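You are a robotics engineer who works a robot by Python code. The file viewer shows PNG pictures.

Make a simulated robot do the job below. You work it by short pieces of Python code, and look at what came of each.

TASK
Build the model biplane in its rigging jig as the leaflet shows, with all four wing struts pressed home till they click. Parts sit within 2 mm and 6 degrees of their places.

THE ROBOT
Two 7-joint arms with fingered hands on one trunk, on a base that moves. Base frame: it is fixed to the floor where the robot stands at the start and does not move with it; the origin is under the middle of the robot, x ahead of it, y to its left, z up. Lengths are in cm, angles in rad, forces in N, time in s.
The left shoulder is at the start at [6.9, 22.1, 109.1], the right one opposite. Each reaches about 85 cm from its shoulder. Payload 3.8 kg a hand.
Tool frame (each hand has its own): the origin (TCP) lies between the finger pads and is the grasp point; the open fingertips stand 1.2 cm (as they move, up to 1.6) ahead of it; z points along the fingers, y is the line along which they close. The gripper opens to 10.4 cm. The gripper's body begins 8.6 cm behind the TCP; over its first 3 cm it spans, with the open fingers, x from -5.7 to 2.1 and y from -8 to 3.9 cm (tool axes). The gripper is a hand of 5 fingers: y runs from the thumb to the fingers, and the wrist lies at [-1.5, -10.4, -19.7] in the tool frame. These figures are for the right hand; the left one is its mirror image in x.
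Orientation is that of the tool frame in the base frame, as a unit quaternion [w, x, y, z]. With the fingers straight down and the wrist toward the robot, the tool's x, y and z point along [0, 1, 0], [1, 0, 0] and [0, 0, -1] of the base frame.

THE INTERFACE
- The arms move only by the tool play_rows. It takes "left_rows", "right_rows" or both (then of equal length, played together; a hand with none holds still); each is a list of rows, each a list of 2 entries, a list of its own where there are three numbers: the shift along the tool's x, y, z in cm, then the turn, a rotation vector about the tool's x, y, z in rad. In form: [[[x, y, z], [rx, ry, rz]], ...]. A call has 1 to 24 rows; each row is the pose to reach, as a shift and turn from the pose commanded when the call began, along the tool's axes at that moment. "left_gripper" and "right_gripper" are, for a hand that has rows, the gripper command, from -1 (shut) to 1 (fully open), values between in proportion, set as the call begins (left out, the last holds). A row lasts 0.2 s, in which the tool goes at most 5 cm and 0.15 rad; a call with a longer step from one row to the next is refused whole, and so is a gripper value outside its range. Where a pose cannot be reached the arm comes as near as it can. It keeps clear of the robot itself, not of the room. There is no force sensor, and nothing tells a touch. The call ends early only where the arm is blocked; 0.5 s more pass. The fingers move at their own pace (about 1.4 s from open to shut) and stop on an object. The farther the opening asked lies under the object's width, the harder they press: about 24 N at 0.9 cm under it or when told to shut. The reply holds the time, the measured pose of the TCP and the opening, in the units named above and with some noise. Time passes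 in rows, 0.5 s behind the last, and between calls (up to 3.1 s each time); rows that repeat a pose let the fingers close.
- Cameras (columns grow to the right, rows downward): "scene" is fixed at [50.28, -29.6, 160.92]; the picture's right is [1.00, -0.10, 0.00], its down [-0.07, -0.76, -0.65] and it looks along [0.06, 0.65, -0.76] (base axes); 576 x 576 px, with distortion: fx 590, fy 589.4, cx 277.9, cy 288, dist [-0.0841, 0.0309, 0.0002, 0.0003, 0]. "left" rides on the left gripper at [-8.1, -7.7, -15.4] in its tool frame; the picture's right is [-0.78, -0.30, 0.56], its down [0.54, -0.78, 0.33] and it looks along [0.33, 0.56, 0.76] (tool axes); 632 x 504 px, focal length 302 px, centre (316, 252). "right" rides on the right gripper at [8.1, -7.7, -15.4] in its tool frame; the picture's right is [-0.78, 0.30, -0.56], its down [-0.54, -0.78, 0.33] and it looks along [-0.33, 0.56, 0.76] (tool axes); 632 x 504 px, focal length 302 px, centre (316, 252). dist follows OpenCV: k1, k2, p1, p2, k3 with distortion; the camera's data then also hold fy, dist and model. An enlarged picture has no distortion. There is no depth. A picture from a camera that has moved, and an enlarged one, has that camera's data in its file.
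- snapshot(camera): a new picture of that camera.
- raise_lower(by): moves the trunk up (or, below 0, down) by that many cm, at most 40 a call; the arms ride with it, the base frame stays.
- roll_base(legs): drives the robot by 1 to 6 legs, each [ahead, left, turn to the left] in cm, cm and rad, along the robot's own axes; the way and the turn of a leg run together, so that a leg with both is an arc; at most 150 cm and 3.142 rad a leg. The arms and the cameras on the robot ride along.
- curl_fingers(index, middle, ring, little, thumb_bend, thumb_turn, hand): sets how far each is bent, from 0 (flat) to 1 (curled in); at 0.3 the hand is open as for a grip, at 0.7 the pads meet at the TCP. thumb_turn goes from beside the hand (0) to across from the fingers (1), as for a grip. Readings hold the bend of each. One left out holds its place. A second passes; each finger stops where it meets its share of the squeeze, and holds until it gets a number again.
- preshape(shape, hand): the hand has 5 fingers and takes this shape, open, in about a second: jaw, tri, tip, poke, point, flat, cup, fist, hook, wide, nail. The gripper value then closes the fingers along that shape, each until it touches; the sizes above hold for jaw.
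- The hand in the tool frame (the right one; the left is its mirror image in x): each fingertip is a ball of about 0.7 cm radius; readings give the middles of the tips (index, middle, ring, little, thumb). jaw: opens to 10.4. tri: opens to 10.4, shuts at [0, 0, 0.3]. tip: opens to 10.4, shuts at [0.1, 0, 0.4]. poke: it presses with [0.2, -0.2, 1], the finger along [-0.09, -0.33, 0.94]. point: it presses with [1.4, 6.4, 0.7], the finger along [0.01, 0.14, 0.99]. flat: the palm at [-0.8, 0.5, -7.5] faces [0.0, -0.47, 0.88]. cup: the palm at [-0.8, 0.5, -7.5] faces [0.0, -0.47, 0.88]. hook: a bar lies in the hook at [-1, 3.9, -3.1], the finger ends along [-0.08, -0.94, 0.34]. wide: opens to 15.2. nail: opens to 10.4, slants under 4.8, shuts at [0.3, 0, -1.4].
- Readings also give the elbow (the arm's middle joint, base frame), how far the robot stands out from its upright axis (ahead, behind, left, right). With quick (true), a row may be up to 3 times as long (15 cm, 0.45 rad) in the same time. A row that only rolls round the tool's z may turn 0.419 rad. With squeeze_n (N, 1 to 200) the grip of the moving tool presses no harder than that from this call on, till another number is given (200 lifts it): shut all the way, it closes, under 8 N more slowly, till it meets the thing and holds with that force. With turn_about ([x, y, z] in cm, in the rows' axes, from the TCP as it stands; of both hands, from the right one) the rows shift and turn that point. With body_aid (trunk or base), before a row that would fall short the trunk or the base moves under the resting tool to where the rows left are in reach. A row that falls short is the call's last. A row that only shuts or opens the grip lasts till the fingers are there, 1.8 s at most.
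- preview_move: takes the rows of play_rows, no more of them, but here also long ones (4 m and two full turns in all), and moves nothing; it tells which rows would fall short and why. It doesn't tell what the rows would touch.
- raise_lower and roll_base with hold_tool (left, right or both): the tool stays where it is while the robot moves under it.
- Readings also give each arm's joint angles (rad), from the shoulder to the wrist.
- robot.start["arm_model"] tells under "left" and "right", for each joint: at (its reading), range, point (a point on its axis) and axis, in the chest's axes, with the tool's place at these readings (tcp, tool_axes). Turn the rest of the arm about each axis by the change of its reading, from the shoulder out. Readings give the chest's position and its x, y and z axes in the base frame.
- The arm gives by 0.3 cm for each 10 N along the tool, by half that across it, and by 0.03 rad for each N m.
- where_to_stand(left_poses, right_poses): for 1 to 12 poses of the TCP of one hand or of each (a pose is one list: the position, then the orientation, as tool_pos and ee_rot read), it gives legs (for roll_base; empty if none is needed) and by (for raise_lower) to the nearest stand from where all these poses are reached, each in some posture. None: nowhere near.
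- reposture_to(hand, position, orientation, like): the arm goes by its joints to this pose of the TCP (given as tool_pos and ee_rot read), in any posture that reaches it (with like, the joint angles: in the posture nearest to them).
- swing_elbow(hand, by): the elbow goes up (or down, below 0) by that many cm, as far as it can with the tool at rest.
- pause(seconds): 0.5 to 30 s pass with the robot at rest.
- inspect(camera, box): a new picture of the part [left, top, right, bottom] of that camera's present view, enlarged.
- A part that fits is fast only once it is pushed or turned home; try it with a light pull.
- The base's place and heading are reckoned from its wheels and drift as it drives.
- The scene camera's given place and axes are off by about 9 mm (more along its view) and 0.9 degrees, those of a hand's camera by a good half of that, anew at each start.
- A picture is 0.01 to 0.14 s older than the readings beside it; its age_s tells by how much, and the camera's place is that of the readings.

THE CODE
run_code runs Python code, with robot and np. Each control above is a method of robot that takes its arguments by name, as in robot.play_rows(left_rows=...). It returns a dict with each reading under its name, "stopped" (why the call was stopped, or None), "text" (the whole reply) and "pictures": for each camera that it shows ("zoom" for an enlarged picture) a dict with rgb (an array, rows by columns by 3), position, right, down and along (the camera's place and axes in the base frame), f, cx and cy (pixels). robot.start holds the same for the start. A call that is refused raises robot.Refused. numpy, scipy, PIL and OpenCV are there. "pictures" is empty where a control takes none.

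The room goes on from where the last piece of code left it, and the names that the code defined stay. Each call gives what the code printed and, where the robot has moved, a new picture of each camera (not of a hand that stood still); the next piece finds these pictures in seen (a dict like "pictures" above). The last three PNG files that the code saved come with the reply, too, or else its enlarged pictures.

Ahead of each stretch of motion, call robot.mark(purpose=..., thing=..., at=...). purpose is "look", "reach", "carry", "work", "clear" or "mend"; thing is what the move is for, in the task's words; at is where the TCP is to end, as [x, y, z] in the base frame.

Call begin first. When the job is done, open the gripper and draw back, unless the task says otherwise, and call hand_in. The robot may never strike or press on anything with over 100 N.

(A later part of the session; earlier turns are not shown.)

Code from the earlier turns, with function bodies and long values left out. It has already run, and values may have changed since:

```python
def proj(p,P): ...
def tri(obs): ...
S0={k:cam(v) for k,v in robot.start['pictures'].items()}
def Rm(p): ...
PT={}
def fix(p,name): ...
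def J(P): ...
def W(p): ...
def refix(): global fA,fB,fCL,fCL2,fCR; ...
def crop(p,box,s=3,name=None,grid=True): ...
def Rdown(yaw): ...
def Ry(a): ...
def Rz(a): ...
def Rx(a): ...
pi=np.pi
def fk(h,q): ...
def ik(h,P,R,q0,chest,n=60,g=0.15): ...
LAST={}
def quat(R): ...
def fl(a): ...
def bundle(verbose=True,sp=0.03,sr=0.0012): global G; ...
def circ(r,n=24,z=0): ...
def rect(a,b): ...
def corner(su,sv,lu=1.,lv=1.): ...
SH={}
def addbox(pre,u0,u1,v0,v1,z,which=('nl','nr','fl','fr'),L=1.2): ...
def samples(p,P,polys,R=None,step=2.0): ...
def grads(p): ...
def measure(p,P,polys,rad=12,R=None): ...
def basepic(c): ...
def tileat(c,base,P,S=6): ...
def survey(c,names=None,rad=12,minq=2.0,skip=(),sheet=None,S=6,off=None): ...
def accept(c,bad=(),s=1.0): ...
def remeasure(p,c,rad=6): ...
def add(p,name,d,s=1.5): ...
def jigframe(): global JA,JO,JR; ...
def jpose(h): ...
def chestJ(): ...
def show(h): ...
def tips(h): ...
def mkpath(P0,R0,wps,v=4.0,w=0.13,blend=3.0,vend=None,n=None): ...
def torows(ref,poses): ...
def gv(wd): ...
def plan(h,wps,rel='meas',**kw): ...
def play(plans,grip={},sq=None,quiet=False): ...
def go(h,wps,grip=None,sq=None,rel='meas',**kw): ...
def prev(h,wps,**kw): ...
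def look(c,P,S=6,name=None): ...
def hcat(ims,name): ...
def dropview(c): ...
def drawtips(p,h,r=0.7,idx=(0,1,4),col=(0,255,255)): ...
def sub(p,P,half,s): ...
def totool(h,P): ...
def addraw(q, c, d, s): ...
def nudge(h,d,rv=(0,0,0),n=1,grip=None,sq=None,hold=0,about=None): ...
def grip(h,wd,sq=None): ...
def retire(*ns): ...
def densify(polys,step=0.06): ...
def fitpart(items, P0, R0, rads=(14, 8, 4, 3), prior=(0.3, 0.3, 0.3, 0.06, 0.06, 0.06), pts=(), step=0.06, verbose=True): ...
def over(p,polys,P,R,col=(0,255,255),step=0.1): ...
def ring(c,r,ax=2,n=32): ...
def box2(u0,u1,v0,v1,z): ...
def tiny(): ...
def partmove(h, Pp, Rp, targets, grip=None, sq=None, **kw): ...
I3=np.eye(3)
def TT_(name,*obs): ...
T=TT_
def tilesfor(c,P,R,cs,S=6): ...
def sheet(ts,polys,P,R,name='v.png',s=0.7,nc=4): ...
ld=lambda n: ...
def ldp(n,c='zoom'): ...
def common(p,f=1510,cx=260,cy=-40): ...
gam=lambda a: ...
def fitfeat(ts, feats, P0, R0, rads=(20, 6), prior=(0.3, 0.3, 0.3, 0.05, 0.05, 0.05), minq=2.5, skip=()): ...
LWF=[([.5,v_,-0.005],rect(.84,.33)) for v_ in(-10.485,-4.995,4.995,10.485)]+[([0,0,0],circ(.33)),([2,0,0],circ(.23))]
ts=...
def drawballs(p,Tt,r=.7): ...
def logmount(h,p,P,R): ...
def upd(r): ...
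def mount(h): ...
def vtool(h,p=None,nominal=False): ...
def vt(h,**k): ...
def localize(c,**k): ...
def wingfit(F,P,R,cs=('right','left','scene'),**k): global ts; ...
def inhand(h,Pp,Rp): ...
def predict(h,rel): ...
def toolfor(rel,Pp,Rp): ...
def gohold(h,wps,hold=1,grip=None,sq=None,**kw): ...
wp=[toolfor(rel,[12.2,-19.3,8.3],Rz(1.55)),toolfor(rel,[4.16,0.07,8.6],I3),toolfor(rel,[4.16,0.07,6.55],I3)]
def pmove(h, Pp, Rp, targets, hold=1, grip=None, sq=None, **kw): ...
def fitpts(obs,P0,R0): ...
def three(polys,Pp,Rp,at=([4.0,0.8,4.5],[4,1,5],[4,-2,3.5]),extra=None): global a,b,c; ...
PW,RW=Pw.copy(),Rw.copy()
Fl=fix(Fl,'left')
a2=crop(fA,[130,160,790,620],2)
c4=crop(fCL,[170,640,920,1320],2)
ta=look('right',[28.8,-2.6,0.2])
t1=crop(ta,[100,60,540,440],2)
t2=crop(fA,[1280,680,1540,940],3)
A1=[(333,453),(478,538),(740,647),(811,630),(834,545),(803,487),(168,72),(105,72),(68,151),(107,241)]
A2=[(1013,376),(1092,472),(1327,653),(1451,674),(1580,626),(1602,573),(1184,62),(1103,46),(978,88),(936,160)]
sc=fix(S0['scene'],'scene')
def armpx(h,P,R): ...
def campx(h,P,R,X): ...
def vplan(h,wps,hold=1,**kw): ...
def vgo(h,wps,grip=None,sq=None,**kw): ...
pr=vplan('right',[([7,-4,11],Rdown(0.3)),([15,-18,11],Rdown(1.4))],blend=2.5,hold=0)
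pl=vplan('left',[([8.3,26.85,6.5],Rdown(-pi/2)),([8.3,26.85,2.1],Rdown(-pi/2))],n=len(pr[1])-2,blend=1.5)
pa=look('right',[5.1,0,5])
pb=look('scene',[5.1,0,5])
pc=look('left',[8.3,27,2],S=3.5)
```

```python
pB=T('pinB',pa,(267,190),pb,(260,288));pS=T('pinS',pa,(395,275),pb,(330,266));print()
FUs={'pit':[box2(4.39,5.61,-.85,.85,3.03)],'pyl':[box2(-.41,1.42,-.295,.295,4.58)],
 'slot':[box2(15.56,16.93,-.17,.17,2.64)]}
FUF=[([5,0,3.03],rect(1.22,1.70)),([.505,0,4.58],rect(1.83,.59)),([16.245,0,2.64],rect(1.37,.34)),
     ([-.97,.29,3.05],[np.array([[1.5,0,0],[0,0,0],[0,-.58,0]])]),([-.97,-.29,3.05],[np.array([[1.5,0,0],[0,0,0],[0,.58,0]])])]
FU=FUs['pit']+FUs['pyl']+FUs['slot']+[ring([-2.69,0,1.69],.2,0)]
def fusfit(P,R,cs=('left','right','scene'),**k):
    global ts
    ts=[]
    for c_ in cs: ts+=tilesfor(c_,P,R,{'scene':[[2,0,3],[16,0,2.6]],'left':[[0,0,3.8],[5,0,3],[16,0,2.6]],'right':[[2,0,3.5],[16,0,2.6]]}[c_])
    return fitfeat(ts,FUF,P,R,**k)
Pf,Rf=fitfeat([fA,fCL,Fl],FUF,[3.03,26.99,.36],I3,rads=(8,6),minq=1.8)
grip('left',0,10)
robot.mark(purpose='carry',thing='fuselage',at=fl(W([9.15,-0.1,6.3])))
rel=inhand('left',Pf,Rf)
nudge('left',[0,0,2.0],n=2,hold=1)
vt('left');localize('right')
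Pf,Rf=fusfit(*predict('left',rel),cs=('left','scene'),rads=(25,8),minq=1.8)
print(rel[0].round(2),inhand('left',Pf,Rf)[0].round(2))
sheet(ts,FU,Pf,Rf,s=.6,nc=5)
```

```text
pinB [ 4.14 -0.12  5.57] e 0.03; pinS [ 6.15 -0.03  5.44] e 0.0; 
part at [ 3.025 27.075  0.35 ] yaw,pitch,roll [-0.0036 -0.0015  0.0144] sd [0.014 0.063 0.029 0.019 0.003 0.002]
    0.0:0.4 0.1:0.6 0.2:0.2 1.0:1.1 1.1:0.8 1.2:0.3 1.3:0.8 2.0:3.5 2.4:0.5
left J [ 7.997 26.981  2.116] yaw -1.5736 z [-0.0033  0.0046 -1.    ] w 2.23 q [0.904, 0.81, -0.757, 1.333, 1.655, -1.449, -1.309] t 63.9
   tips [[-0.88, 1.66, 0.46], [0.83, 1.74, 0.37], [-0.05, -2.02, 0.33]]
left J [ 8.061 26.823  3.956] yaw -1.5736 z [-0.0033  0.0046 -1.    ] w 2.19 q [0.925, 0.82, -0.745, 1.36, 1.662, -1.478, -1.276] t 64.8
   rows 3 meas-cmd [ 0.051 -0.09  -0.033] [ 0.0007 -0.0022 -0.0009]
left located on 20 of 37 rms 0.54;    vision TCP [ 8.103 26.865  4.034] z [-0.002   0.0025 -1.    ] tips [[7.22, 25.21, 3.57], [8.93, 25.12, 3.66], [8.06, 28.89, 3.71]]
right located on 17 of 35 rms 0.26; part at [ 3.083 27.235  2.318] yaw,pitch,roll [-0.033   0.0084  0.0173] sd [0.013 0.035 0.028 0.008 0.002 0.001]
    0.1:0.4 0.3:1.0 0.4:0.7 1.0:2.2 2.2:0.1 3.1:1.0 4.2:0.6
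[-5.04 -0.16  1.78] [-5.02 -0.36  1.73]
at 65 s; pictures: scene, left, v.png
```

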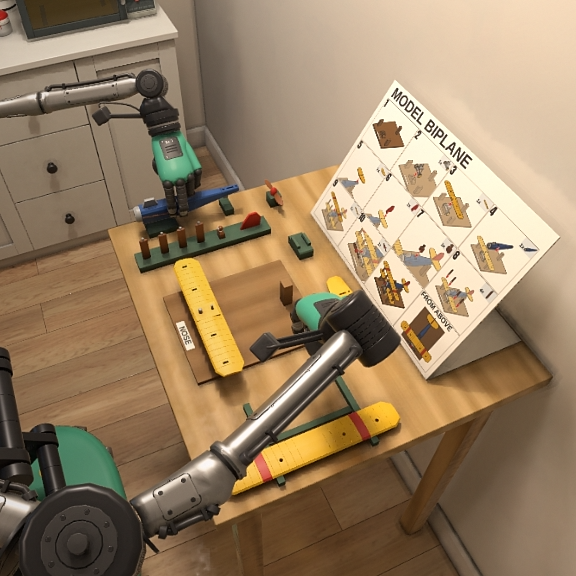

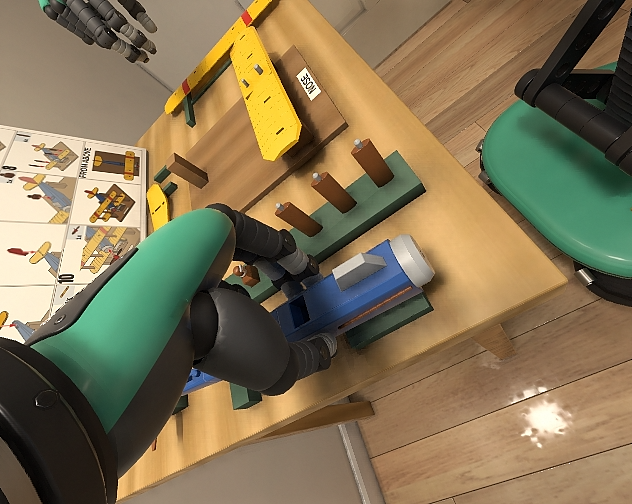

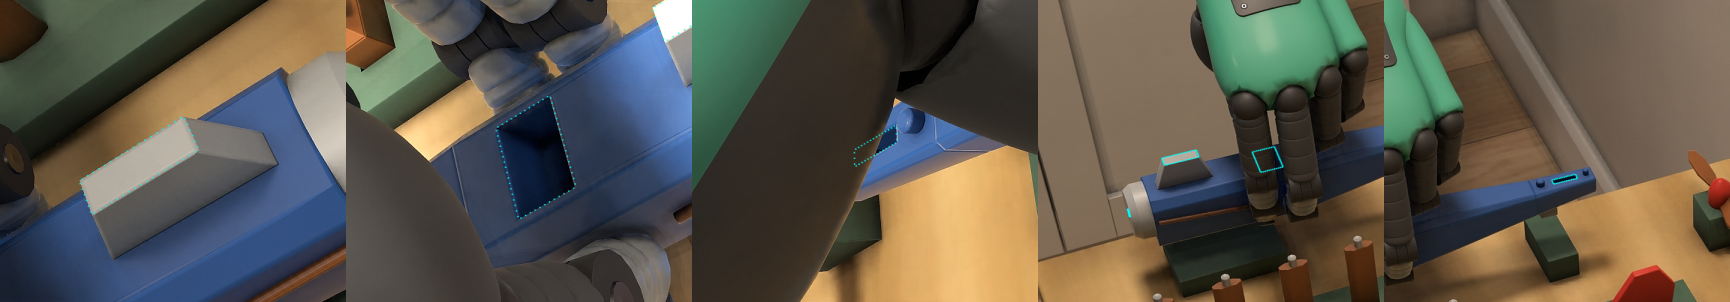

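```python
def trifeat(views,P,R,c_,po,rad=8):
    ob=[]
    for t in views:
        Pf_=W(np.array(P)+R@np.array(c_,float));u,v=proj(t,Pf_)[0];H_,W_=t['rgb'].shape[:2]
        if 40<u<W_-40 and 40<v<H_-40:
            m,q=measure(t,Pf_,po,rad,JR@R)
            if q>1.8: ob.append((t,*m))
    X,e=tri(ob);X=(J(X)-P)@R;print(np.round(c_,2),'->',X.round(3),np.round(e,3));return X
Fl=fix({**Fl,**{k:v for k,v in Fl.items() if k in()}},'left') if False else Fl
for c_,po in FUF[:3]: trifeat([fA,fCL,Fl],np.array([3.025,26.99,.36]),I3,c_,po)
trifeat([fA,fCL],np.array([3.025,26.99,.36]),I3,[-2.69,0,1.69],[ring([0,0,0],.2,0)])
rel=inhand('left',Pf,Rf)
Pp,Rp=toolfor(rel,[4.16,0.03,6.0],I3);print(Pp)
P0_=vtool('left')[0]
wp=[(np.array([8.1,26.8,10.3]),Rdown(-pi/2)),(Pp+[0,0,2.2],Rp),(Pp,Rp)]
r=gohold('left',wp,v=3.2,blend=2.5)
vt('left');localize('right')
Pf,Rf=fusfit(*predict('left',rel),rads=(25,8),minq=1.8)
print(rel[0].round(2),inhand('left',Pf,Rf)[0].round(2))
sheet(ts,FU,Pf,Rf,s=.7,nc=4)
```

```text
[5.   0.   3.03] -> [ 5.014 -0.003  3.046] [0.021 0.008 0.014]
[0.5  0.   4.58] -> [0.513 0.001 4.584] [0.011 0.011 0.001]
[16.24  0.    2.64] -> [16.237 -0.009  2.655] [0.004 0.004]
Traceback (most recent call last):
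  File "code68", line 12, in <module>
    trifeat([fA,fCL],np.array([3.025,26.99,.36]),I3,[-2.69,0,1.69],[ring([0,0,0],.2,0)])
    ~~~~~~~^^^^^^^^^^^^^^^^^^^^^^^^^^^^^^^^^^^^^^^^^^^^^^^^^^^^^^^^^^^^^^^^^^^^^^^^^^^^^
  File "code68", line 9, in trifeat
    X,e=tri(ob);X=(J(X)-P)@R;print(np.round(c_,2),'->',X.round(3),np.round(e,3));return X
        ~~~^^^^
  File "code2", line 29, in tri
    P=np.linalg.solve(A,b)
numpy.linalg.LinAlgError: Singular matrix
at 65 s; pictures: none, as the robot has not moved
```

```python
FUF=[([5.012,0,3.045],rect(1.22,1.70)),([.512,0,4.584],rect(1.83,.59)),([16.24,0,2.655],rect(1.37,.34))]
rel=inhand('left',Pf,Rf)
Pp,Rp=toolfor(rel,[4.16,0.03,6.0],I3);print(Pp)
wp=[(np.array([8.1,26.8,10.3]),Rdown(-pi/2)),(Pp+[0,0,2.2],Rp),(Pp,Rp)]
r=gohold('left',wp,v=3.2,blend=2.5)
vt('left');localize('right')
Pf,Rf=fusfit(*predict('left',rel),rads=(25,8),minq=1.8)
print(rel[0].round(2),inhand('left',Pf,Rf)[0].round(2))
sheet(ts,FU,Pf,Rf,s=.8,nc=4)
```

```text
[ 9.1752 -0.1441  7.7604]
left J [ 9.333 -0.242  7.906] yaw -1.5391 z [ 0.0062 -0.013  -0.9999] w 2.23 q [1.108, 0.316, -0.939, 1.353, 1.382, -1.33, -0.771] t 67.8
   rows 14 meas-cmd [ 0.158 -0.098  0.146] [0.0019 0.0001 0.0001]
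left located on 11 of 33 rms 0.36;    vision TCP [ 9.312 -0.198  7.991] z [ 0.0066 -0.0153 -0.9999] tips [[8.49, -1.89, 7.55], [10.17, -1.92, 7.7], [9.2, 1.81, 7.63]]
right located on 15 of 35 rms 0.28; part at [4.287 0.018 6.252] yaw,pitch,roll [0.0008 0.0032 0.0092] sd [0.008 0.061 0.012 0.014 0.001 0.002]
    0.1:1.1 1.0:0.6 2.2:0.5 3.1:0.4 4.2:0.8 5.1:0.8 6.2:0.9
[-5.02 -0.36  1.73] [-5.03 -0.41  1.7 ]
at 68 s; pictures: scene, left, v.png
```

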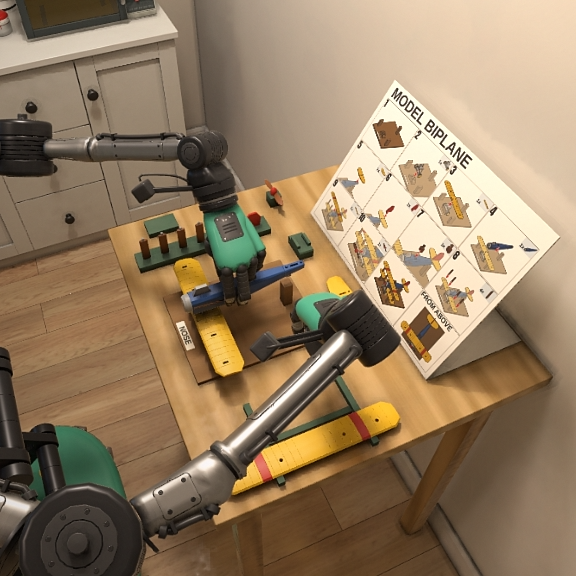

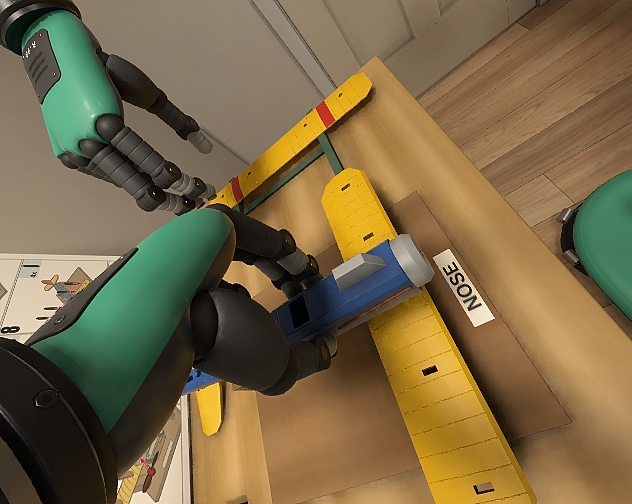

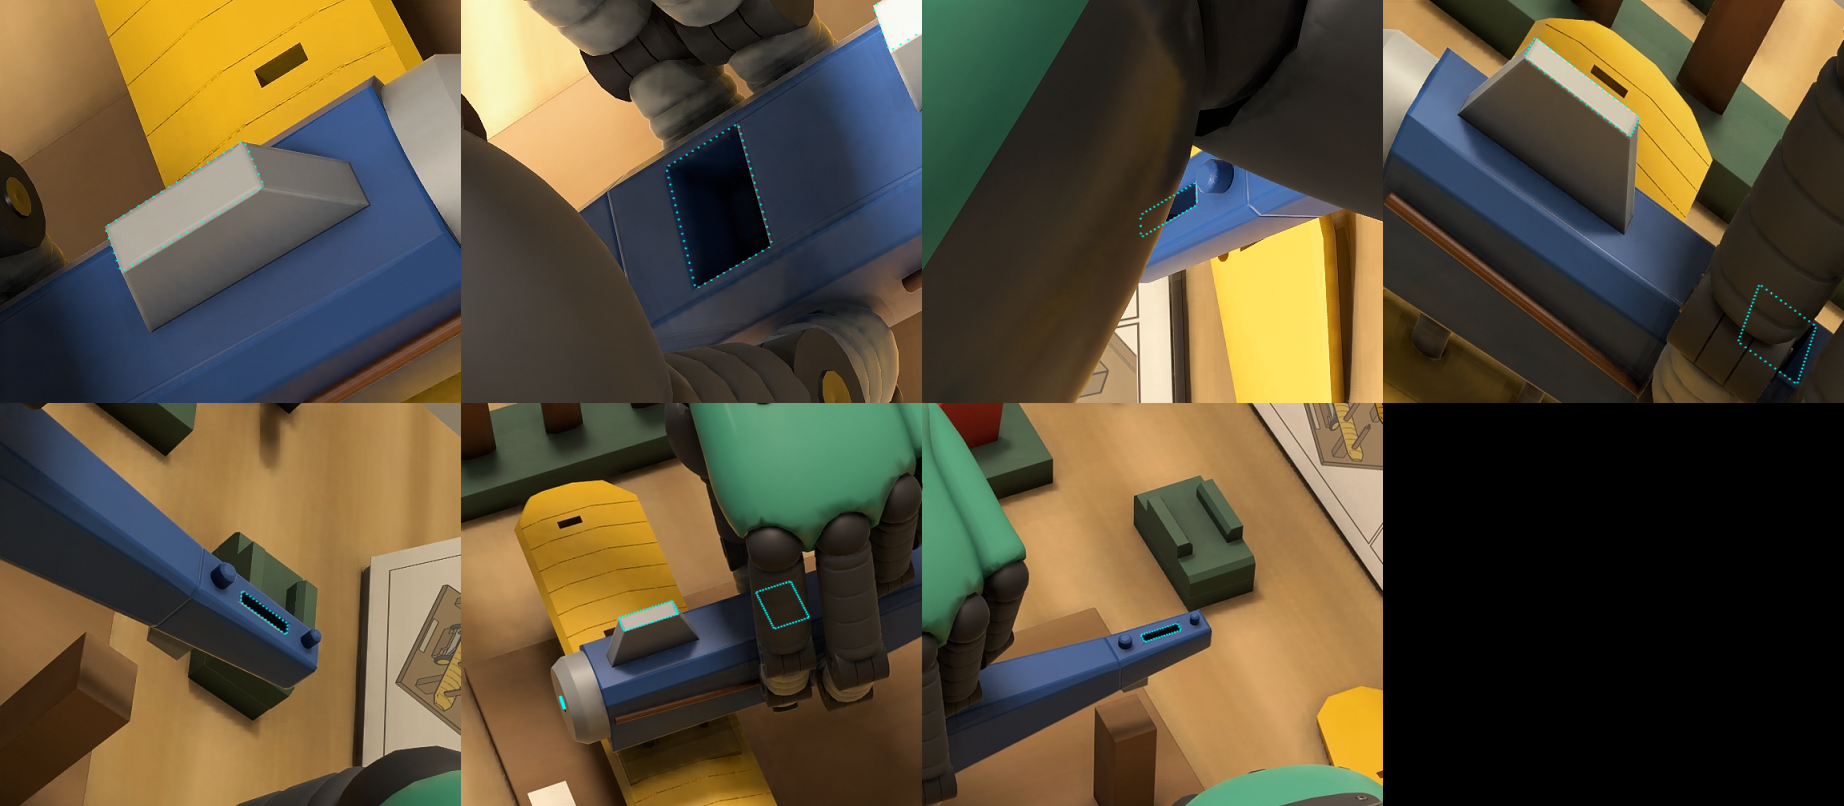

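```python
e1=T('pipe rear',a2,(465,403),c4,(683,823))-[3.025,26.99,.36];e2=T('pipe front',a2,(155,471),c4,(906,1134))-[3.025,26.99,.36];print(e1,e2)
def rodlines(p,P,R,a_,b_,r_):
    a_,b_=np.array(a_,float),np.array(b_,float);C=(J(p['position'])-P)@R;n=np.cross(b_-a_,C-a_);n/=np.linalg.norm(n)
    return [np.array([a_+s*r_*n,b_+s*r_*n]) for s in(1,-1)]
def fusedges(p,P,R,pv,pz,pr=.1):
    s=np.sign(((J(p['position'])-P)@R)[1])
    return [box2(4.402,5.622,-.85,.85,3.045),box2(-.403,1.427,-.295,.295,4.584),box2(15.555,16.925,-.17,.17,2.655)]+rodlines(p,P,R,[-1.2,s*pv,pz],[3.2,s*pv,pz],pr)
pv,pz=-(e1[1]+e2[1])/2,(e1[2]+e2[2])/2
Ph=np.array([3.025,26.99,.36])
fitpart([(p,fusedges(p,Ph,I3,pv,pz)) for p in(fA,fCL,Fl)],Ph,I3,rads=(5,3,3))
def fusfit2(P,R,rads=(8,5,3)):
    global ts
    ts=tilesfor('left',P,R,[[0,0,3.8],[1,1.4,1.8],[5,0,3],[16,0,2.6]])+tilesfor('right',P,R,[[1,0,2.5],[16,0,2.6]])+tilesfor('scene',P,R,[[2,0,3],[16,0,2.6]])
    return fitpart([(p,fusedges(p,P,R,pv,pz)) for p in ts],P,R,rads=rads,prior=(.2,.2,.2,.02,.02,.02))
Pf,Rf=fusfit2(Pf,Rf)
hcat([over(ts[i],fusedges(ts[i],Pf,Rf,pv,pz),Pf,Rf) for i in(1,4)],'v.png')
```

```text
pipe rear [ 6.66 25.56  1.73] e 0.01; pipe front [ 1.66 25.54  2.16] e 0.01; [ 3.6375 -1.4251  1.3745] [-1.3649 -1.4501  1.7953]
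part at [ 3.026 26.991  0.36 ] rot [-0.0014 -0.     -0.0013] sd [0.006 0.008 0.006 0.002 0.001 0.001] inl [0.78, 0.82, 0.51]
part at [4.272 0.041 6.255] rot [0.015  0.004  0.0001] sd [0.003 0.007 0.003 0.002 0.    0.   ] inl [0.47, 0.36, 0.43, 0.47, 0.49, 0.91, 0.44, 1.0]
at 68 s; pictures: v.png
```

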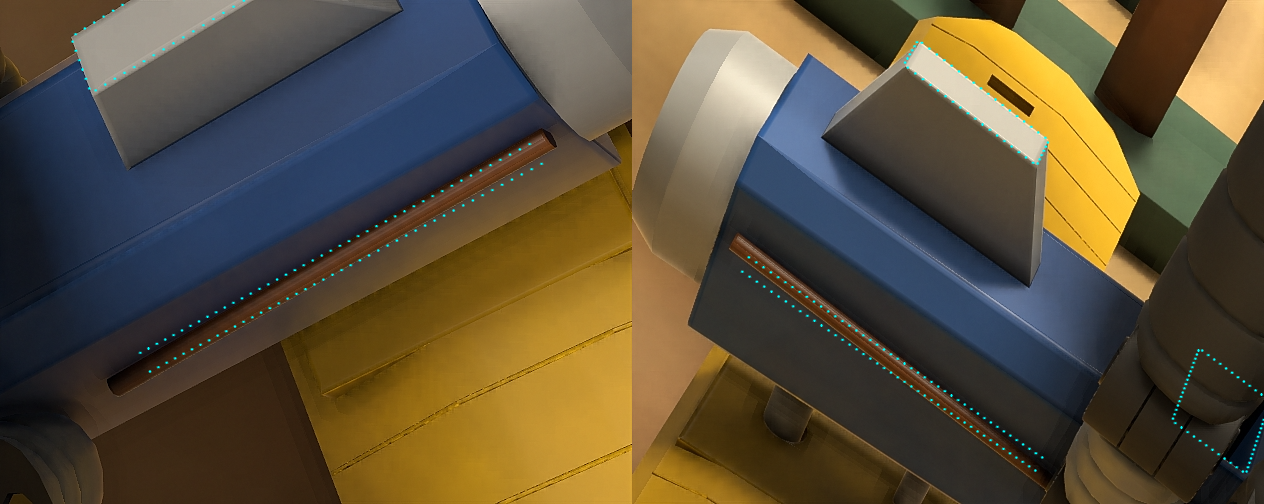

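```python
def fusedges(p,P,R,pv=None,pz=None,pr=.115):
    s=np.sign(((J(p['position'])-P)@R)[1])
    return [box2(4.402,5.622,-.85,.85,3.045),box2(-.403,1.427,-.295,.295,4.584),box2(15.555,16.925,-.17,.17,2.655)]+rodlines(p,P,R,[-1.2,s*1.44,1.78],[3.4,s*1.44,1.395],pr)
fitpart([(p,fusedges(p,Ph,I3)) for p in(fA,fCL,Fl)],Ph,I3,rads=(5,3,3))
Pf,Rf=fusfit2(Pf,I3)
hcat([over(ts[i],fusedges(ts[i],Pf,Rf),Pf,Rf) for i in(1,4)],'v.png')
```

```text
part at [ 3.026 26.984  0.363] rot [-0.003 -0.    -0.001] sd [0.005 0.006 0.005 0.002 0.001 0.001] inl [0.99, 0.9, 0.59]
part at [ 4.284 -0.027  6.244] rot [-0.0065  0.0021 -0.0007] sd [0.003 0.004 0.002 0.001 0.    0.   ] inl [0.53, 0.56, 0.63, 0.17, 0.66, 1.0, 0.45, 1.0]
at 68 s; pictures: v.png
```

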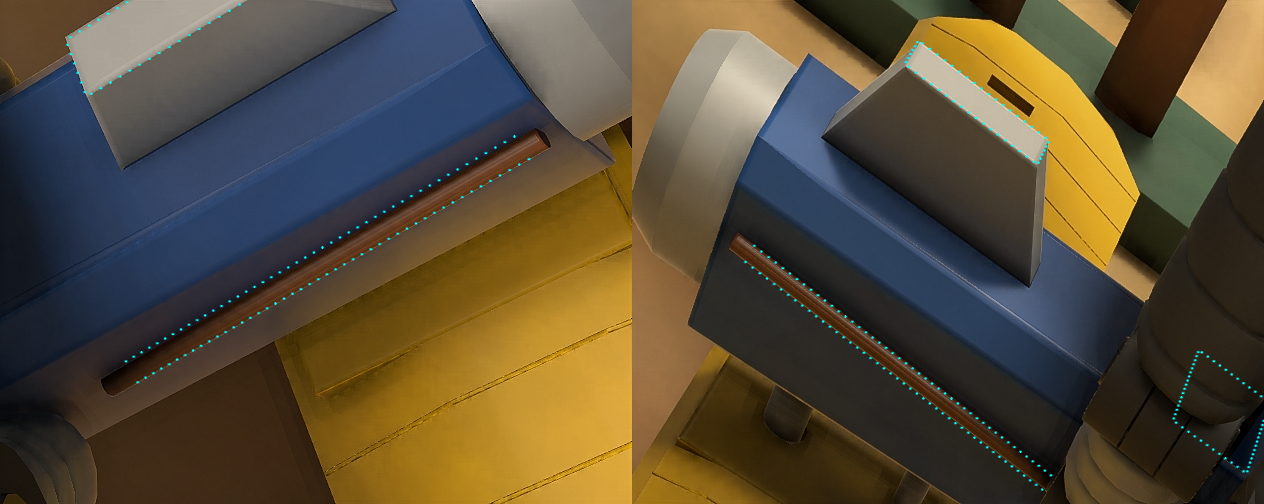

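```python
rel=inhand('left',Pf,Rf)
r=pmove('left',Pf,Rf,[([4.165,0.035,5.56],Rx(-.003))],n=2)
vt('left');localize('right')
Pf,Rf=fusfit2(*predict('left',rel));tiny()
```

```text
left J [ 9.12  -0.119  7.006] yaw -1.5391 z [ 0.0062 -0.013  -0.9999] w 2.24 q [1.093, 0.319, -0.942, 1.354, 1.379, -1.319, -0.778] t 68.5
   rows 3 meas-cmd [ 0.068 -0.035 -0.08 ] [-0.0016  0.0022 -0.0005]
left located on 10 of 33 rms 0.16;    vision TCP [ 9.199 -0.198  7.261] z [ 0.0065 -0.0164 -0.9998] tips [[8.38, -1.89, 6.82], [10.18, -1.79, 6.93], [9.0, 1.88, 6.92]]
right located on 16 of 35 rms 0.31; part at [ 4.153 -0.153  5.555] rot [-0.0532  0.0099  0.0038] sd [0.005 0.009 0.004 0.003 0.001 0.001] inl [0.12, 0.2, 0.34, 0.19, 0.35, 0.34, 0.2, 0.19]
at 69 s; pictures: scene, left, t.png
```

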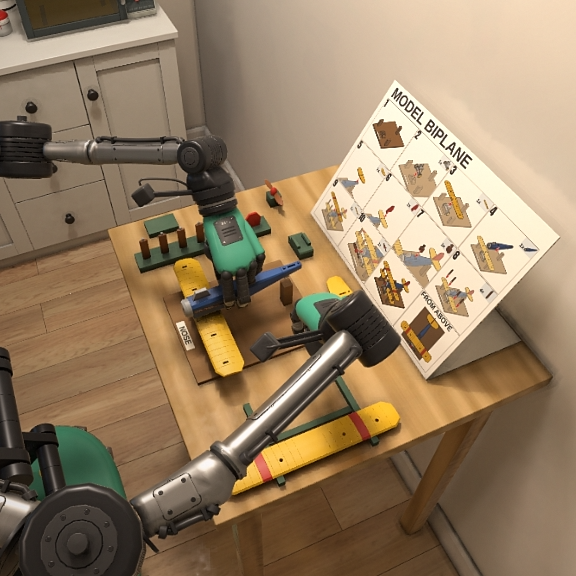

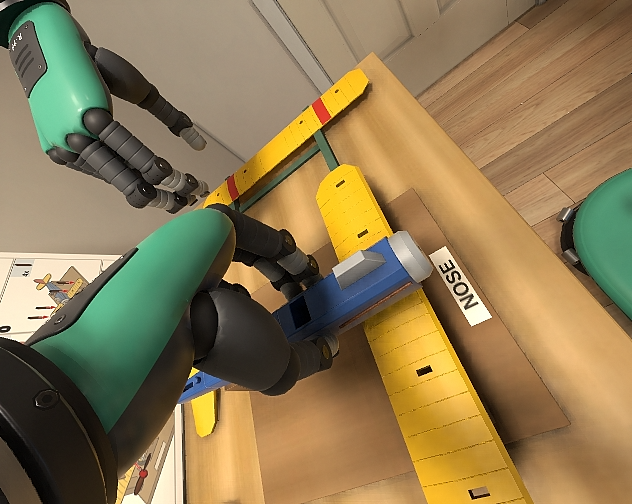

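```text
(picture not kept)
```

```python
Pf,Rf=fusfit(*predict('left',rel),rads=(40,10),minq=1.8,prior=(.3,.3,.3,.02,.06,.05))
Pf,Rf=fusfit2(Pf,Rf);print(rel[0].round(2),inhand('left',Pf,Rf)[0].round(2))
hcat([over({**ts[i],'rgb':gam(ts[i]['rgb'])},fusedges(ts[i],Pf,Rf),Pf,Rf) for i in(1,4,5)],'v.png')
```

```text
part at [ 4.137 -0.168  5.5  ] yaw,pitch,roll [ 0.0431 -0.0021  0.0011] sd [0.008 0.056 0.011 0.012 0.001 0.002]
    0.1:0.5 1.0:1.1 2.2:0.3 3.1:0.2 4.2:1.9 5.1:1.0 6.2:1.0
part at [ 4.14  -0.214  5.49 ] rot [-0.0143 -0.0028  0.0426] sd [0.003 0.004 0.002 0.001 0.    0.   ] inl [0.54, 0.56, 0.64, 0.76, 0.64, 0.93, 0.44, 1.0]
[-5.03 -0.36  1.71] [-5.07 -0.18  1.74]
at 69 s; pictures: v.png
```

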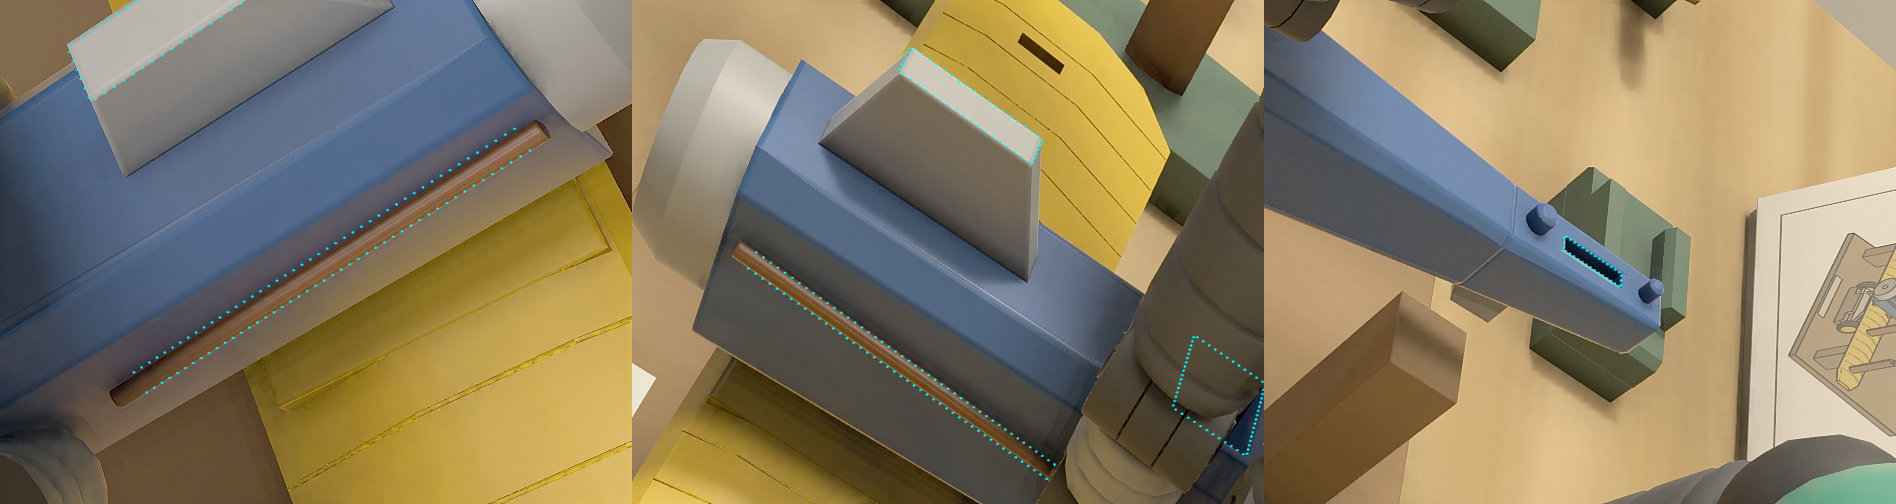

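```python
rel=inhand('left',Pf,Rf)
r=pmove('left',Pf,Rf,[([4.165,0.035,5.58],Rx(-.003)),([4.165,0.035,5.2],Rx(-.003))],v=0.2,w=0.025,blend=0.05)
def refit_fus():
    vt('left');localize('right')
    P,R=fusfit(*predict('left',rel),rads=(40,10),minq=1.8,prior=(.3,.3,.3,.02,.06,.05))
    P,R=fusfit2(P,R);print(rel[0].round(2),inhand('left',P,R)[0].round(2))
    hcat([over({**ts[i],'rgb':gam(ts[i]['rgb'])},fusedges(ts[i],P,R),P,R) for i in(1,4,5)],'v.png');return P,R
Pf,Rf=refit_fus()
```

```text
left J [ 9.124 -0.141  6.856] yaw -1.5795 z [ 0.002  -0.0003 -1.    ] w 2.11 q [1.103, 0.302, -0.949, 1.321, 1.391, -1.34, -0.826] t 70.4
   rows 7 meas-cmd [ 0.046 -0.072  0.075] [-0.      0.0033  0.0016]
left located on 11 of 33 rms 0.26;    vision TCP [ 9.141 -0.208  6.821] z [ 0.0036 -0.0034 -1.    ] tips [[8.24, -1.84, 6.39], [10.03, -1.95, 6.53], [9.17, 1.93, 6.49]]
right located on 12 of 35 rms 0.4; part at [4.154 0.125 5.021] yaw,pitch,roll [-0.0159 -0.0061 -0.0041] sd [0.007 0.048 0.011 0.011 0.001 0.002]
    0.1:1.1 1.0:0.6 2.2:0.4 3.0:1.1 3.1:0.3 4.2:0.7 5.1:0.2 6.2:0.6
part at [4.152 0.07  5.01 ] rot [-0.0217 -0.0069 -0.0168] sd [0.003 0.004 0.002 0.001 0.    0.   ] inl [0.54, 0.56, 0.67, 0.21, 0.76, 1.0, 0.65, 1.0]
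[-5.07 -0.18  1.74] [-5.   -0.24  1.79]
at 70 s; pictures: scene, left, v.png
```

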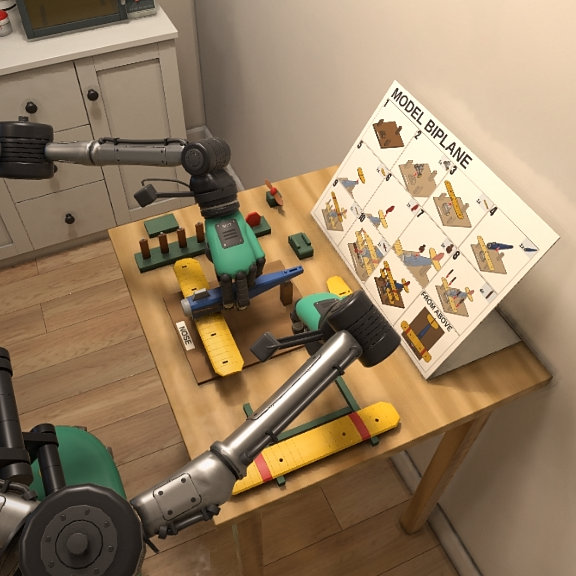

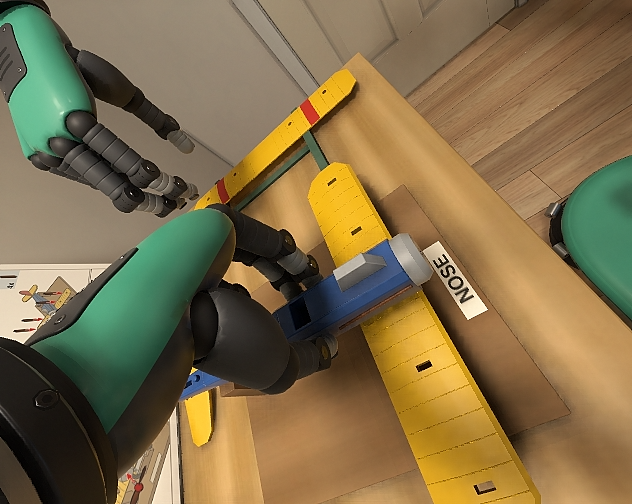

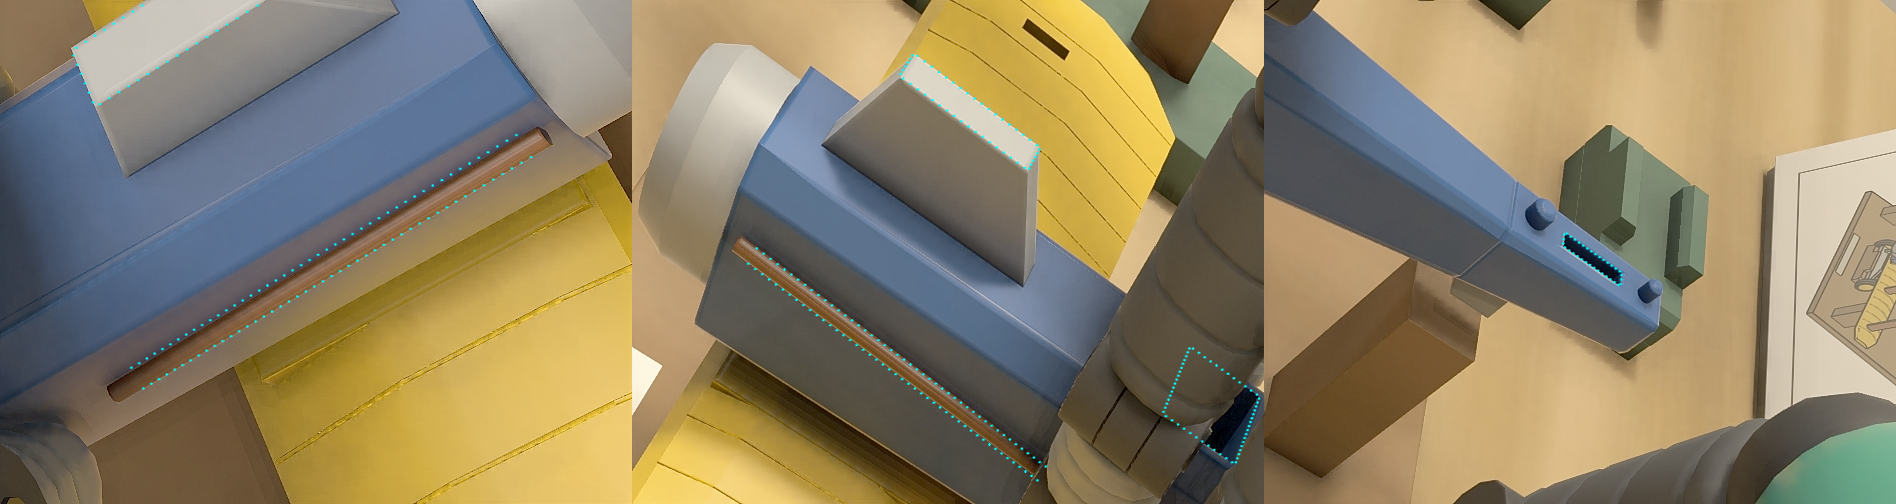

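```python
rel=inhand('left',Pf,Rf)
r=pmove('left',Pf,Rf,[([4.14,0.02,4.85],Rz(0.002)),([4.14,0.02,4.42],Rz(0.002))],v=0.25,w=0.025,blend=0.05)
Pf,Rf=refit_fus()
Pw,Rw=fitfeat(tilesfor('scene',PW,RW,[[.5,7,0],[.5,-7,0]])+tilesfor('left',PW,RW,[[.5,10.5,0],[.5,5,0],[.5,-8,0]])+tilesfor('right',PW,RW,[[.5,-10.5,0],[.5,-5,0]]),LWF[:4],PW,RW,rads=(20,6),minq=1.8,prior=(.2,.2,.1,.01,.01,.03))
```

```text
left J [ 9.127 -0.195  6.166] yaw -1.5654 z [ 0.0008  0.0181 -0.9998] w 2.09 q [1.105, 0.297, -0.96, 1.314, 1.37, -1.337, -0.808] t 72.3
   rows 6 meas-cmd [ 0.043 -0.133  0.015] [-0.0034 -0.0025 -0.0031]
left located on 10 of 33 rms 0.17;    vision TCP [ 9.188 -0.215  6.305] z [ 0.0012  0.0157 -0.9999] tips [[8.31, -1.85, 5.85], [10.1, -1.93, 5.98], [9.19, 1.93, 6.02]]
right located on 11 of 35 rms 0.32; part at [4.193 0.074 4.552] yaw,pitch,roll [-0.0067  0.0008  0.0013] sd [0.008 0.05  0.012 0.012 0.001 0.002]
    0.1:1.6 1.0:0.4 2.2:0.2 3.0:2.3 3.1:0.5 4.2:0.4 5.1:0.5 6.2:0.3
part at [4.188 0.052 4.54 ] rot [-0.0073 -0.0002 -0.0075] sd [0.003 0.004 0.003 0.001 0.    0.   ] inl [0.54, 0.56, 0.64, 0.5, 0.75, 1.0, 0.68, 1.0]
[-5.   -0.24  1.79] [-5.   -0.27  1.76]
part at [4.182 0.047 4.59 ] yaw,pitch,roll [-0.013   0.0047  0.0004] sd [0.006 0.007 0.015 0.002 0.01  0.001]
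    0.2:0.1 0.3:0.2 1.0:0.8 1.1:0.5 2.3:4.0 3.2:1.6 4.0:0.5 4.1:0.3 5.0:0.4 6.1:0.1
at 72 s; pictures: scene, left, v.png
```

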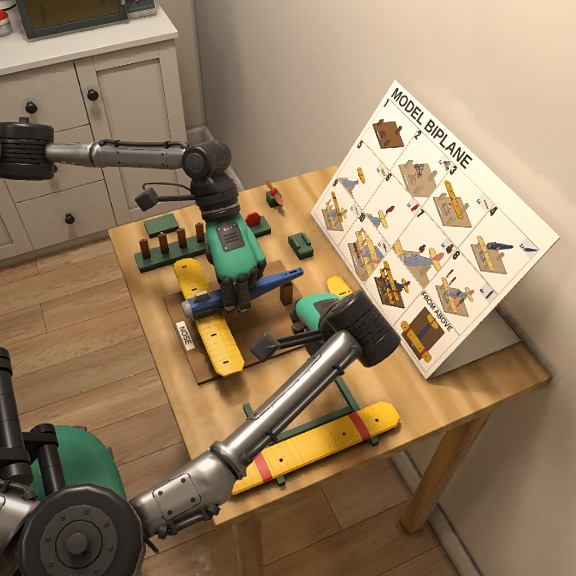

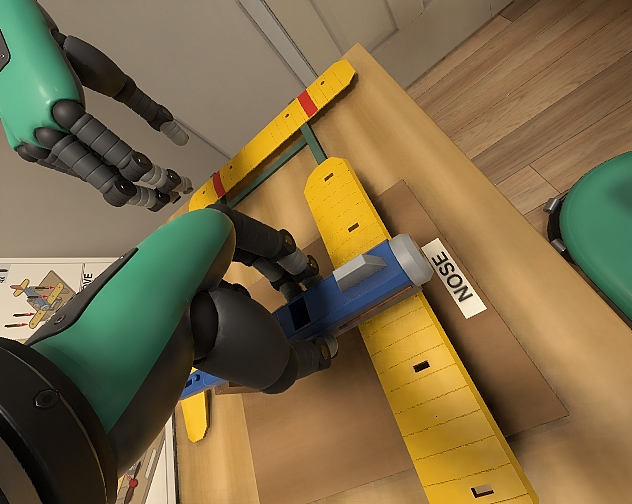

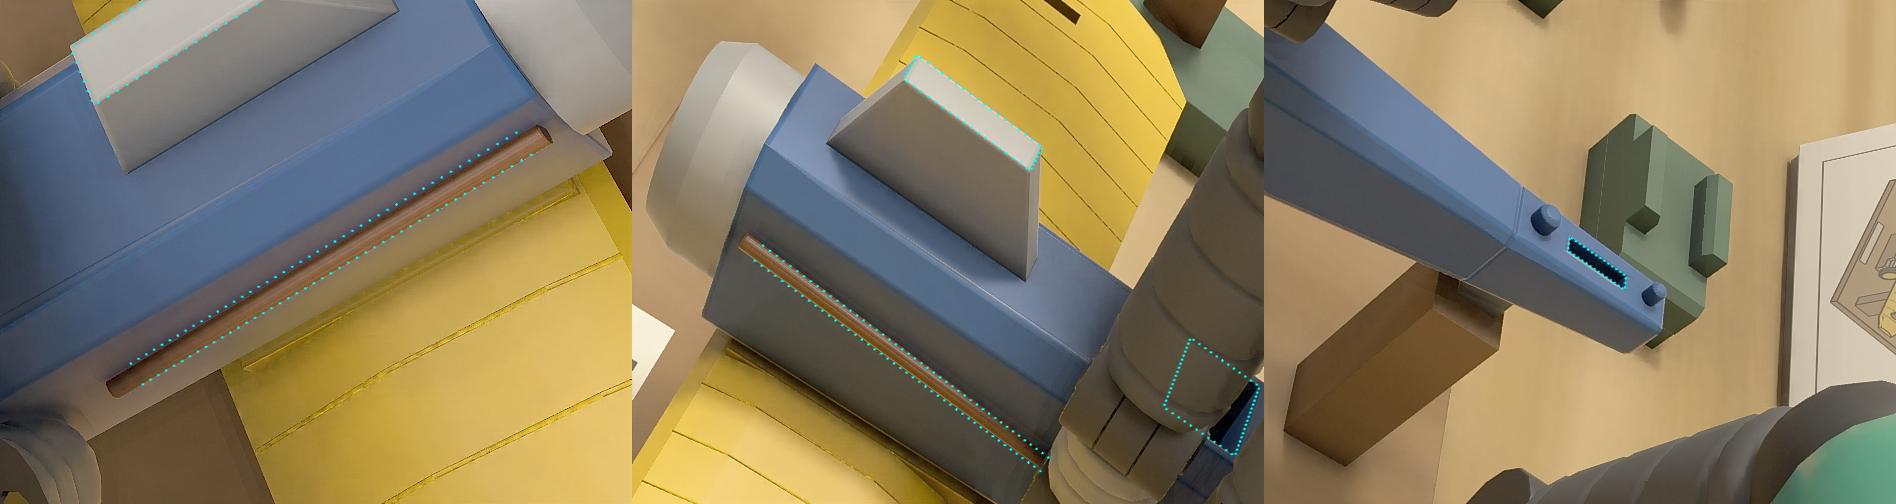

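```python
robot.mark(purpose='clear',thing='fuselage',at=fl(W([9.2,0,10])))
grip('left',4.4)
robot.mark(purpose='reach',thing='tailplane',at=fl(W([28.85,-3.38,0.72])))
RTP=Rx(-0.1)@Ry(-0.012)@Rdown(0)
def cplan(h,wps,hold=1,delay=0,**kw):
    ref,ps=plan(h,wps,rel='cmd',**kw);return ref,[ref]*delay+ps+[ps[-1]]*hold
pl=cplan('left',[([9.15,-0.1,12],Rdown(-pi/2)),([20.2,18.8,11],Rdown(-pi/2)),([20.2,18.8,8.5],Rdown(-pi/2))],blend=2.5)
pr=cplan('right',[([28.6,-4.5,10],Rx(-.08)@Rdown(0.15)),([28.85,-3.38,3.6],RTP)],blend=2.5,delay=2)
r=play({'left':pl,'right':pr},{'left':3.0,'right':4.4})
vt('left');vt('right')
TPo=[np.array([[-.54,.85,-.07],[-.54,-.85,-.07],[.25,-4.0,-.07],[1.13,-4.77,-.07],[2.53,-4.77,-.07],[3.1,-4.2,-.07],[3.1,4.2,-.07],[2.53,4.77,-.07],[1.13,4.77,-.07],[.25,4.0,-.07],[-.54,.85,-.07]])]
TPF=[([0,0,0],circ(.28)),([2.6,0,0],circ(.2)),([1.36,0,0],rect(1.37,.33))]
TPm=TPo+[ring([0,0,0],.28),ring([2.6,0,0],.2),box2(.675,2.045,-.165,.165,0)]
Pt,Rt=np.array([27.63,-2.633,.386]),Rx(-.163)
ts=[look('right',[28.9,-2.6,.3],S=3),fA,fCR,fCL2]
Pt,Rt=fitpart([(t,TPm) for t in ts],Pt,Rt,rads=(8,5,3))
hcat([over(ts[0],TPm,Pt,Rt),look('left',[20,0,7]),look('left',[20.3,18.9,2.5],S=5)],'v.png')
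```

```text
left J [ 9.149 -0.223  6.106] yaw -1.5654 z [ 0.0008  0.0181 -0.9998] w 4.29 q [1.103, 0.295, -0.962, 1.312, 1.37, -1.337, -0.81] t 74.0
   tips [[-0.83, 2.86, 0.37], [0.89, 2.93, 0.35], [0.02, -3.11, 0.31]]
left J [20.314 18.568  8.456] yaw -1.5654 z [ 0.002  -0.0003 -1.    ] w 2.88 q [1.395, 0.251, -0.829, 0.469, 1.499, -1.536, -1.48] t 77.5
   rows 16 meas-cmd [ 0.114 -0.232 -0.044] [-0.0003 -0.002   0.0054]
right J [29.004 -3.137  3.546] yaw -0.0005 z [ 0.0098 -0.0988 -0.9951] w 4.39 q [1.445, 0.051, -1.492, 0.623, 0.862, -0.956, 0.757] t 77.5
   rows 16 meas-cmd [ 0.154  0.243 -0.054] [ 0.001   0.002  -0.0016]
left located on 13 of 35 rms 0.84;    vision TCP [20.346 18.446  8.445] z [ 0.004  -0.0029 -1.    ] tips [[19.41, 16.24, 7.94], [21.22, 16.3, 8.04], [20.39, 20.75, 8.16]]
right located on 4 of 9 rms 0.32;    vision TCP [28.876 -3.298  3.575] z [ 0.0113 -0.1018 -0.9947] tips [[31.74, -2.46, 3.21], [31.79, -4.17, 3.3], [25.93, -3.32, 3.24]]
part at [27.614 -2.63   0.413] rot [-0.163  -0.0066  0.0034] sd [0.004 0.004 0.006 0.001 0.002 0.001] inl [0.91, 0.96, 0.91, 1.0]
at 78 s; pictures: scene, right, left, v.png
```

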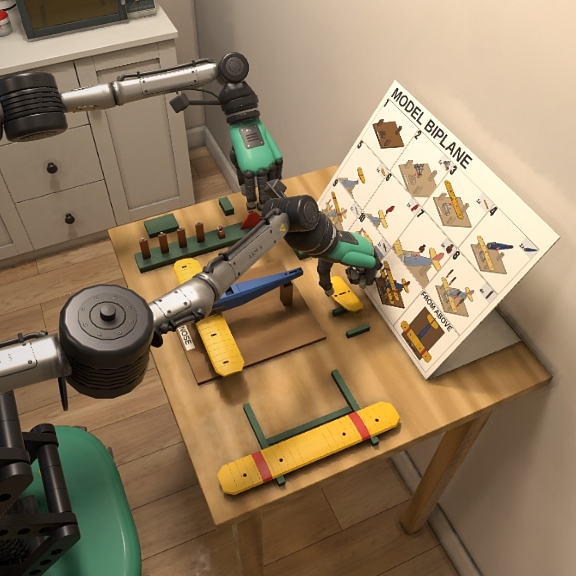

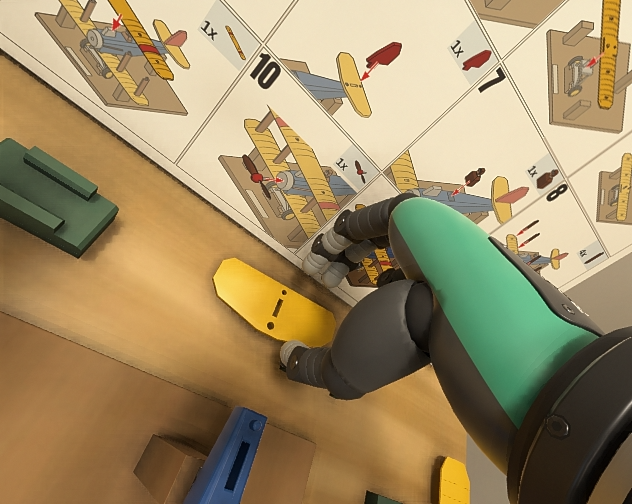

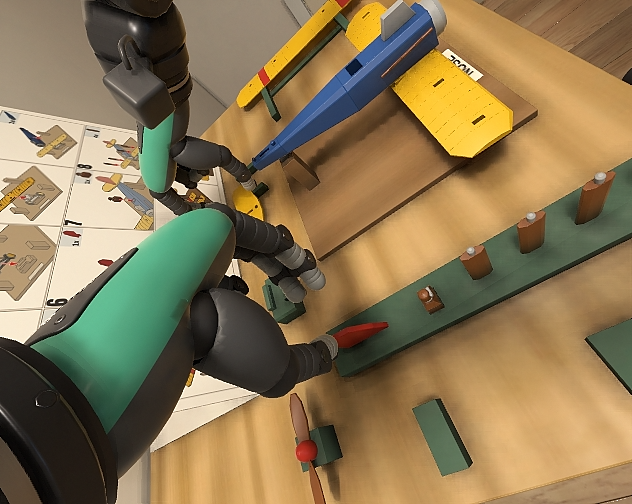

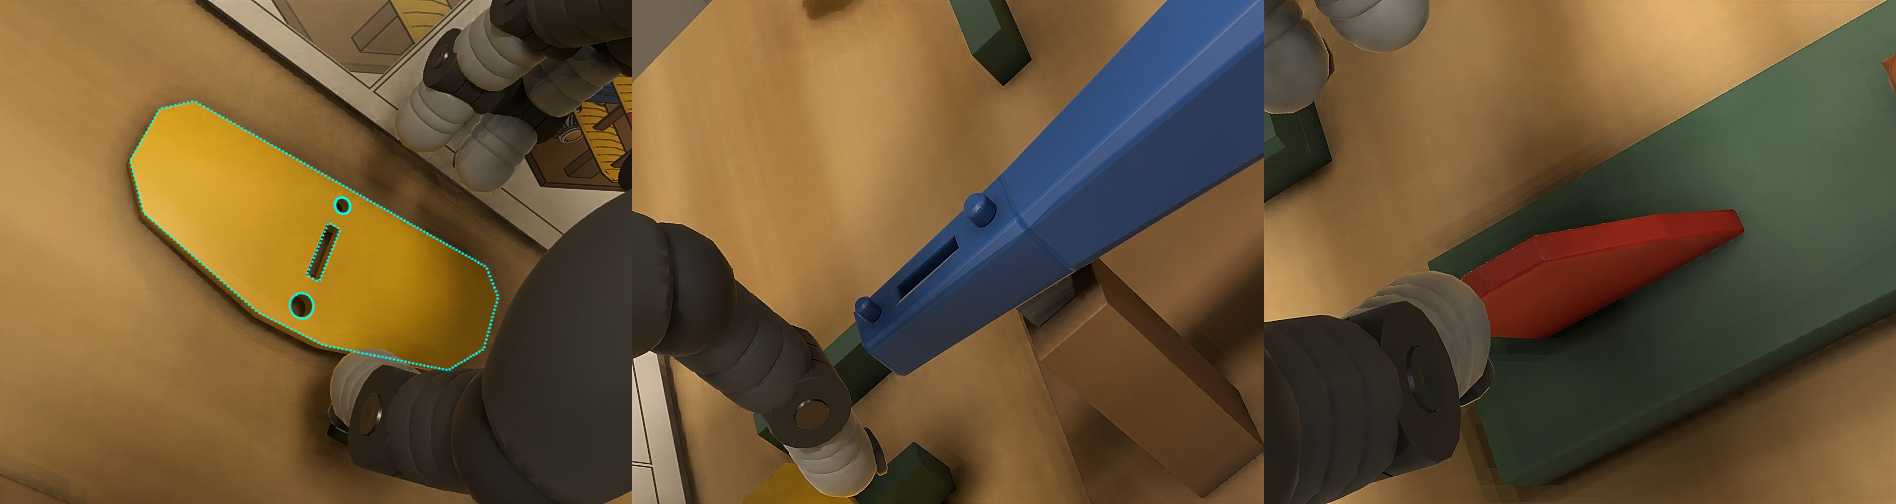

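```python
addbox('UF',28.17,28.66,9.57,12.37,1.74,L=1.0);addbox('UN',25.87,26.36,9.57,12.37,1.74,L=1.0)
addbox('FB',1.96,7.8,25.0,29.0,.36);addbox('TB',17.58,19.3,25.0,29.0,.72)
addbox('RK',5.2,6.2,-29.9,-15.9,.37,which=('nl','fl'));addbox('RL',19.8,20.8,-29.9,-15.9,.37,which=('nl','fl'))
new=[n for n in SH if n[:2] in('UF','UN','FB','TB','RK','RL')]
survey('scene',new,rad=20,minq=2.5,sheet='s.png');survey('left',new,rad=30,minq=3,sheet='l.png');survey('right',new,rad=25,minq=3,sheet='r.png')
```

```text
scene UFnl:0.9,-13.0(4) UFfl:-3.9,-12.6(3) UNfl:7.3,-16.0(3) FBnl:-0.3,0.2(5) FBnr:-0.9,-0.1(6) FBfl:3.6,-1.0(8) FBfr:3.3,-1.4(8) TBnl:-1.0,-0.3(5) TBnr:-1.4,-0.7(8) TBfl:0.7,-0.9(6) TBfr:0.3,-1.2(12) RKnl:-8.4,6.9(9) RKfl:-8.7,6.8(8) RLnl:5.9,1.2(6) RLfl:5.5,1.3(8)
left UFnl:-1.7,2.0(6) UFnr:-1.6,2.5(6) UFfl:-1.9,2.3(7) UFfr:-1.9,2.5(11) UNnl:-9.5,7.2(5) UNnr:-6.4,-5.3(4) UNfl:-2.3,2.7(4) UNfr:-11.7,-0.5(4) FBfr:-14.9,3.3(7) TBnl:2.7,-3.2(9) TBnr:3.1,-2.0(9) TBfl:-3.5,-1.3(10) TBfr:-2.9,-0.5(9) RKnl:7.2,1.2(3) RKfl:-5.0,16.3(5) RLnl:-5.0,1.7(9) RLfl:-4.3,1.1(11)
right UFnl:3.8,-1.8(12) UFnr:2.1,-2.9(9) UFfl:4.9,-2.2(11) UFfr:2.8,-3.4(8) UNnr:3.4,-3.9(13) UNfr:4.3,-4.7(9)
at 78 s; pictures: s.png, l.png, r.png
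```

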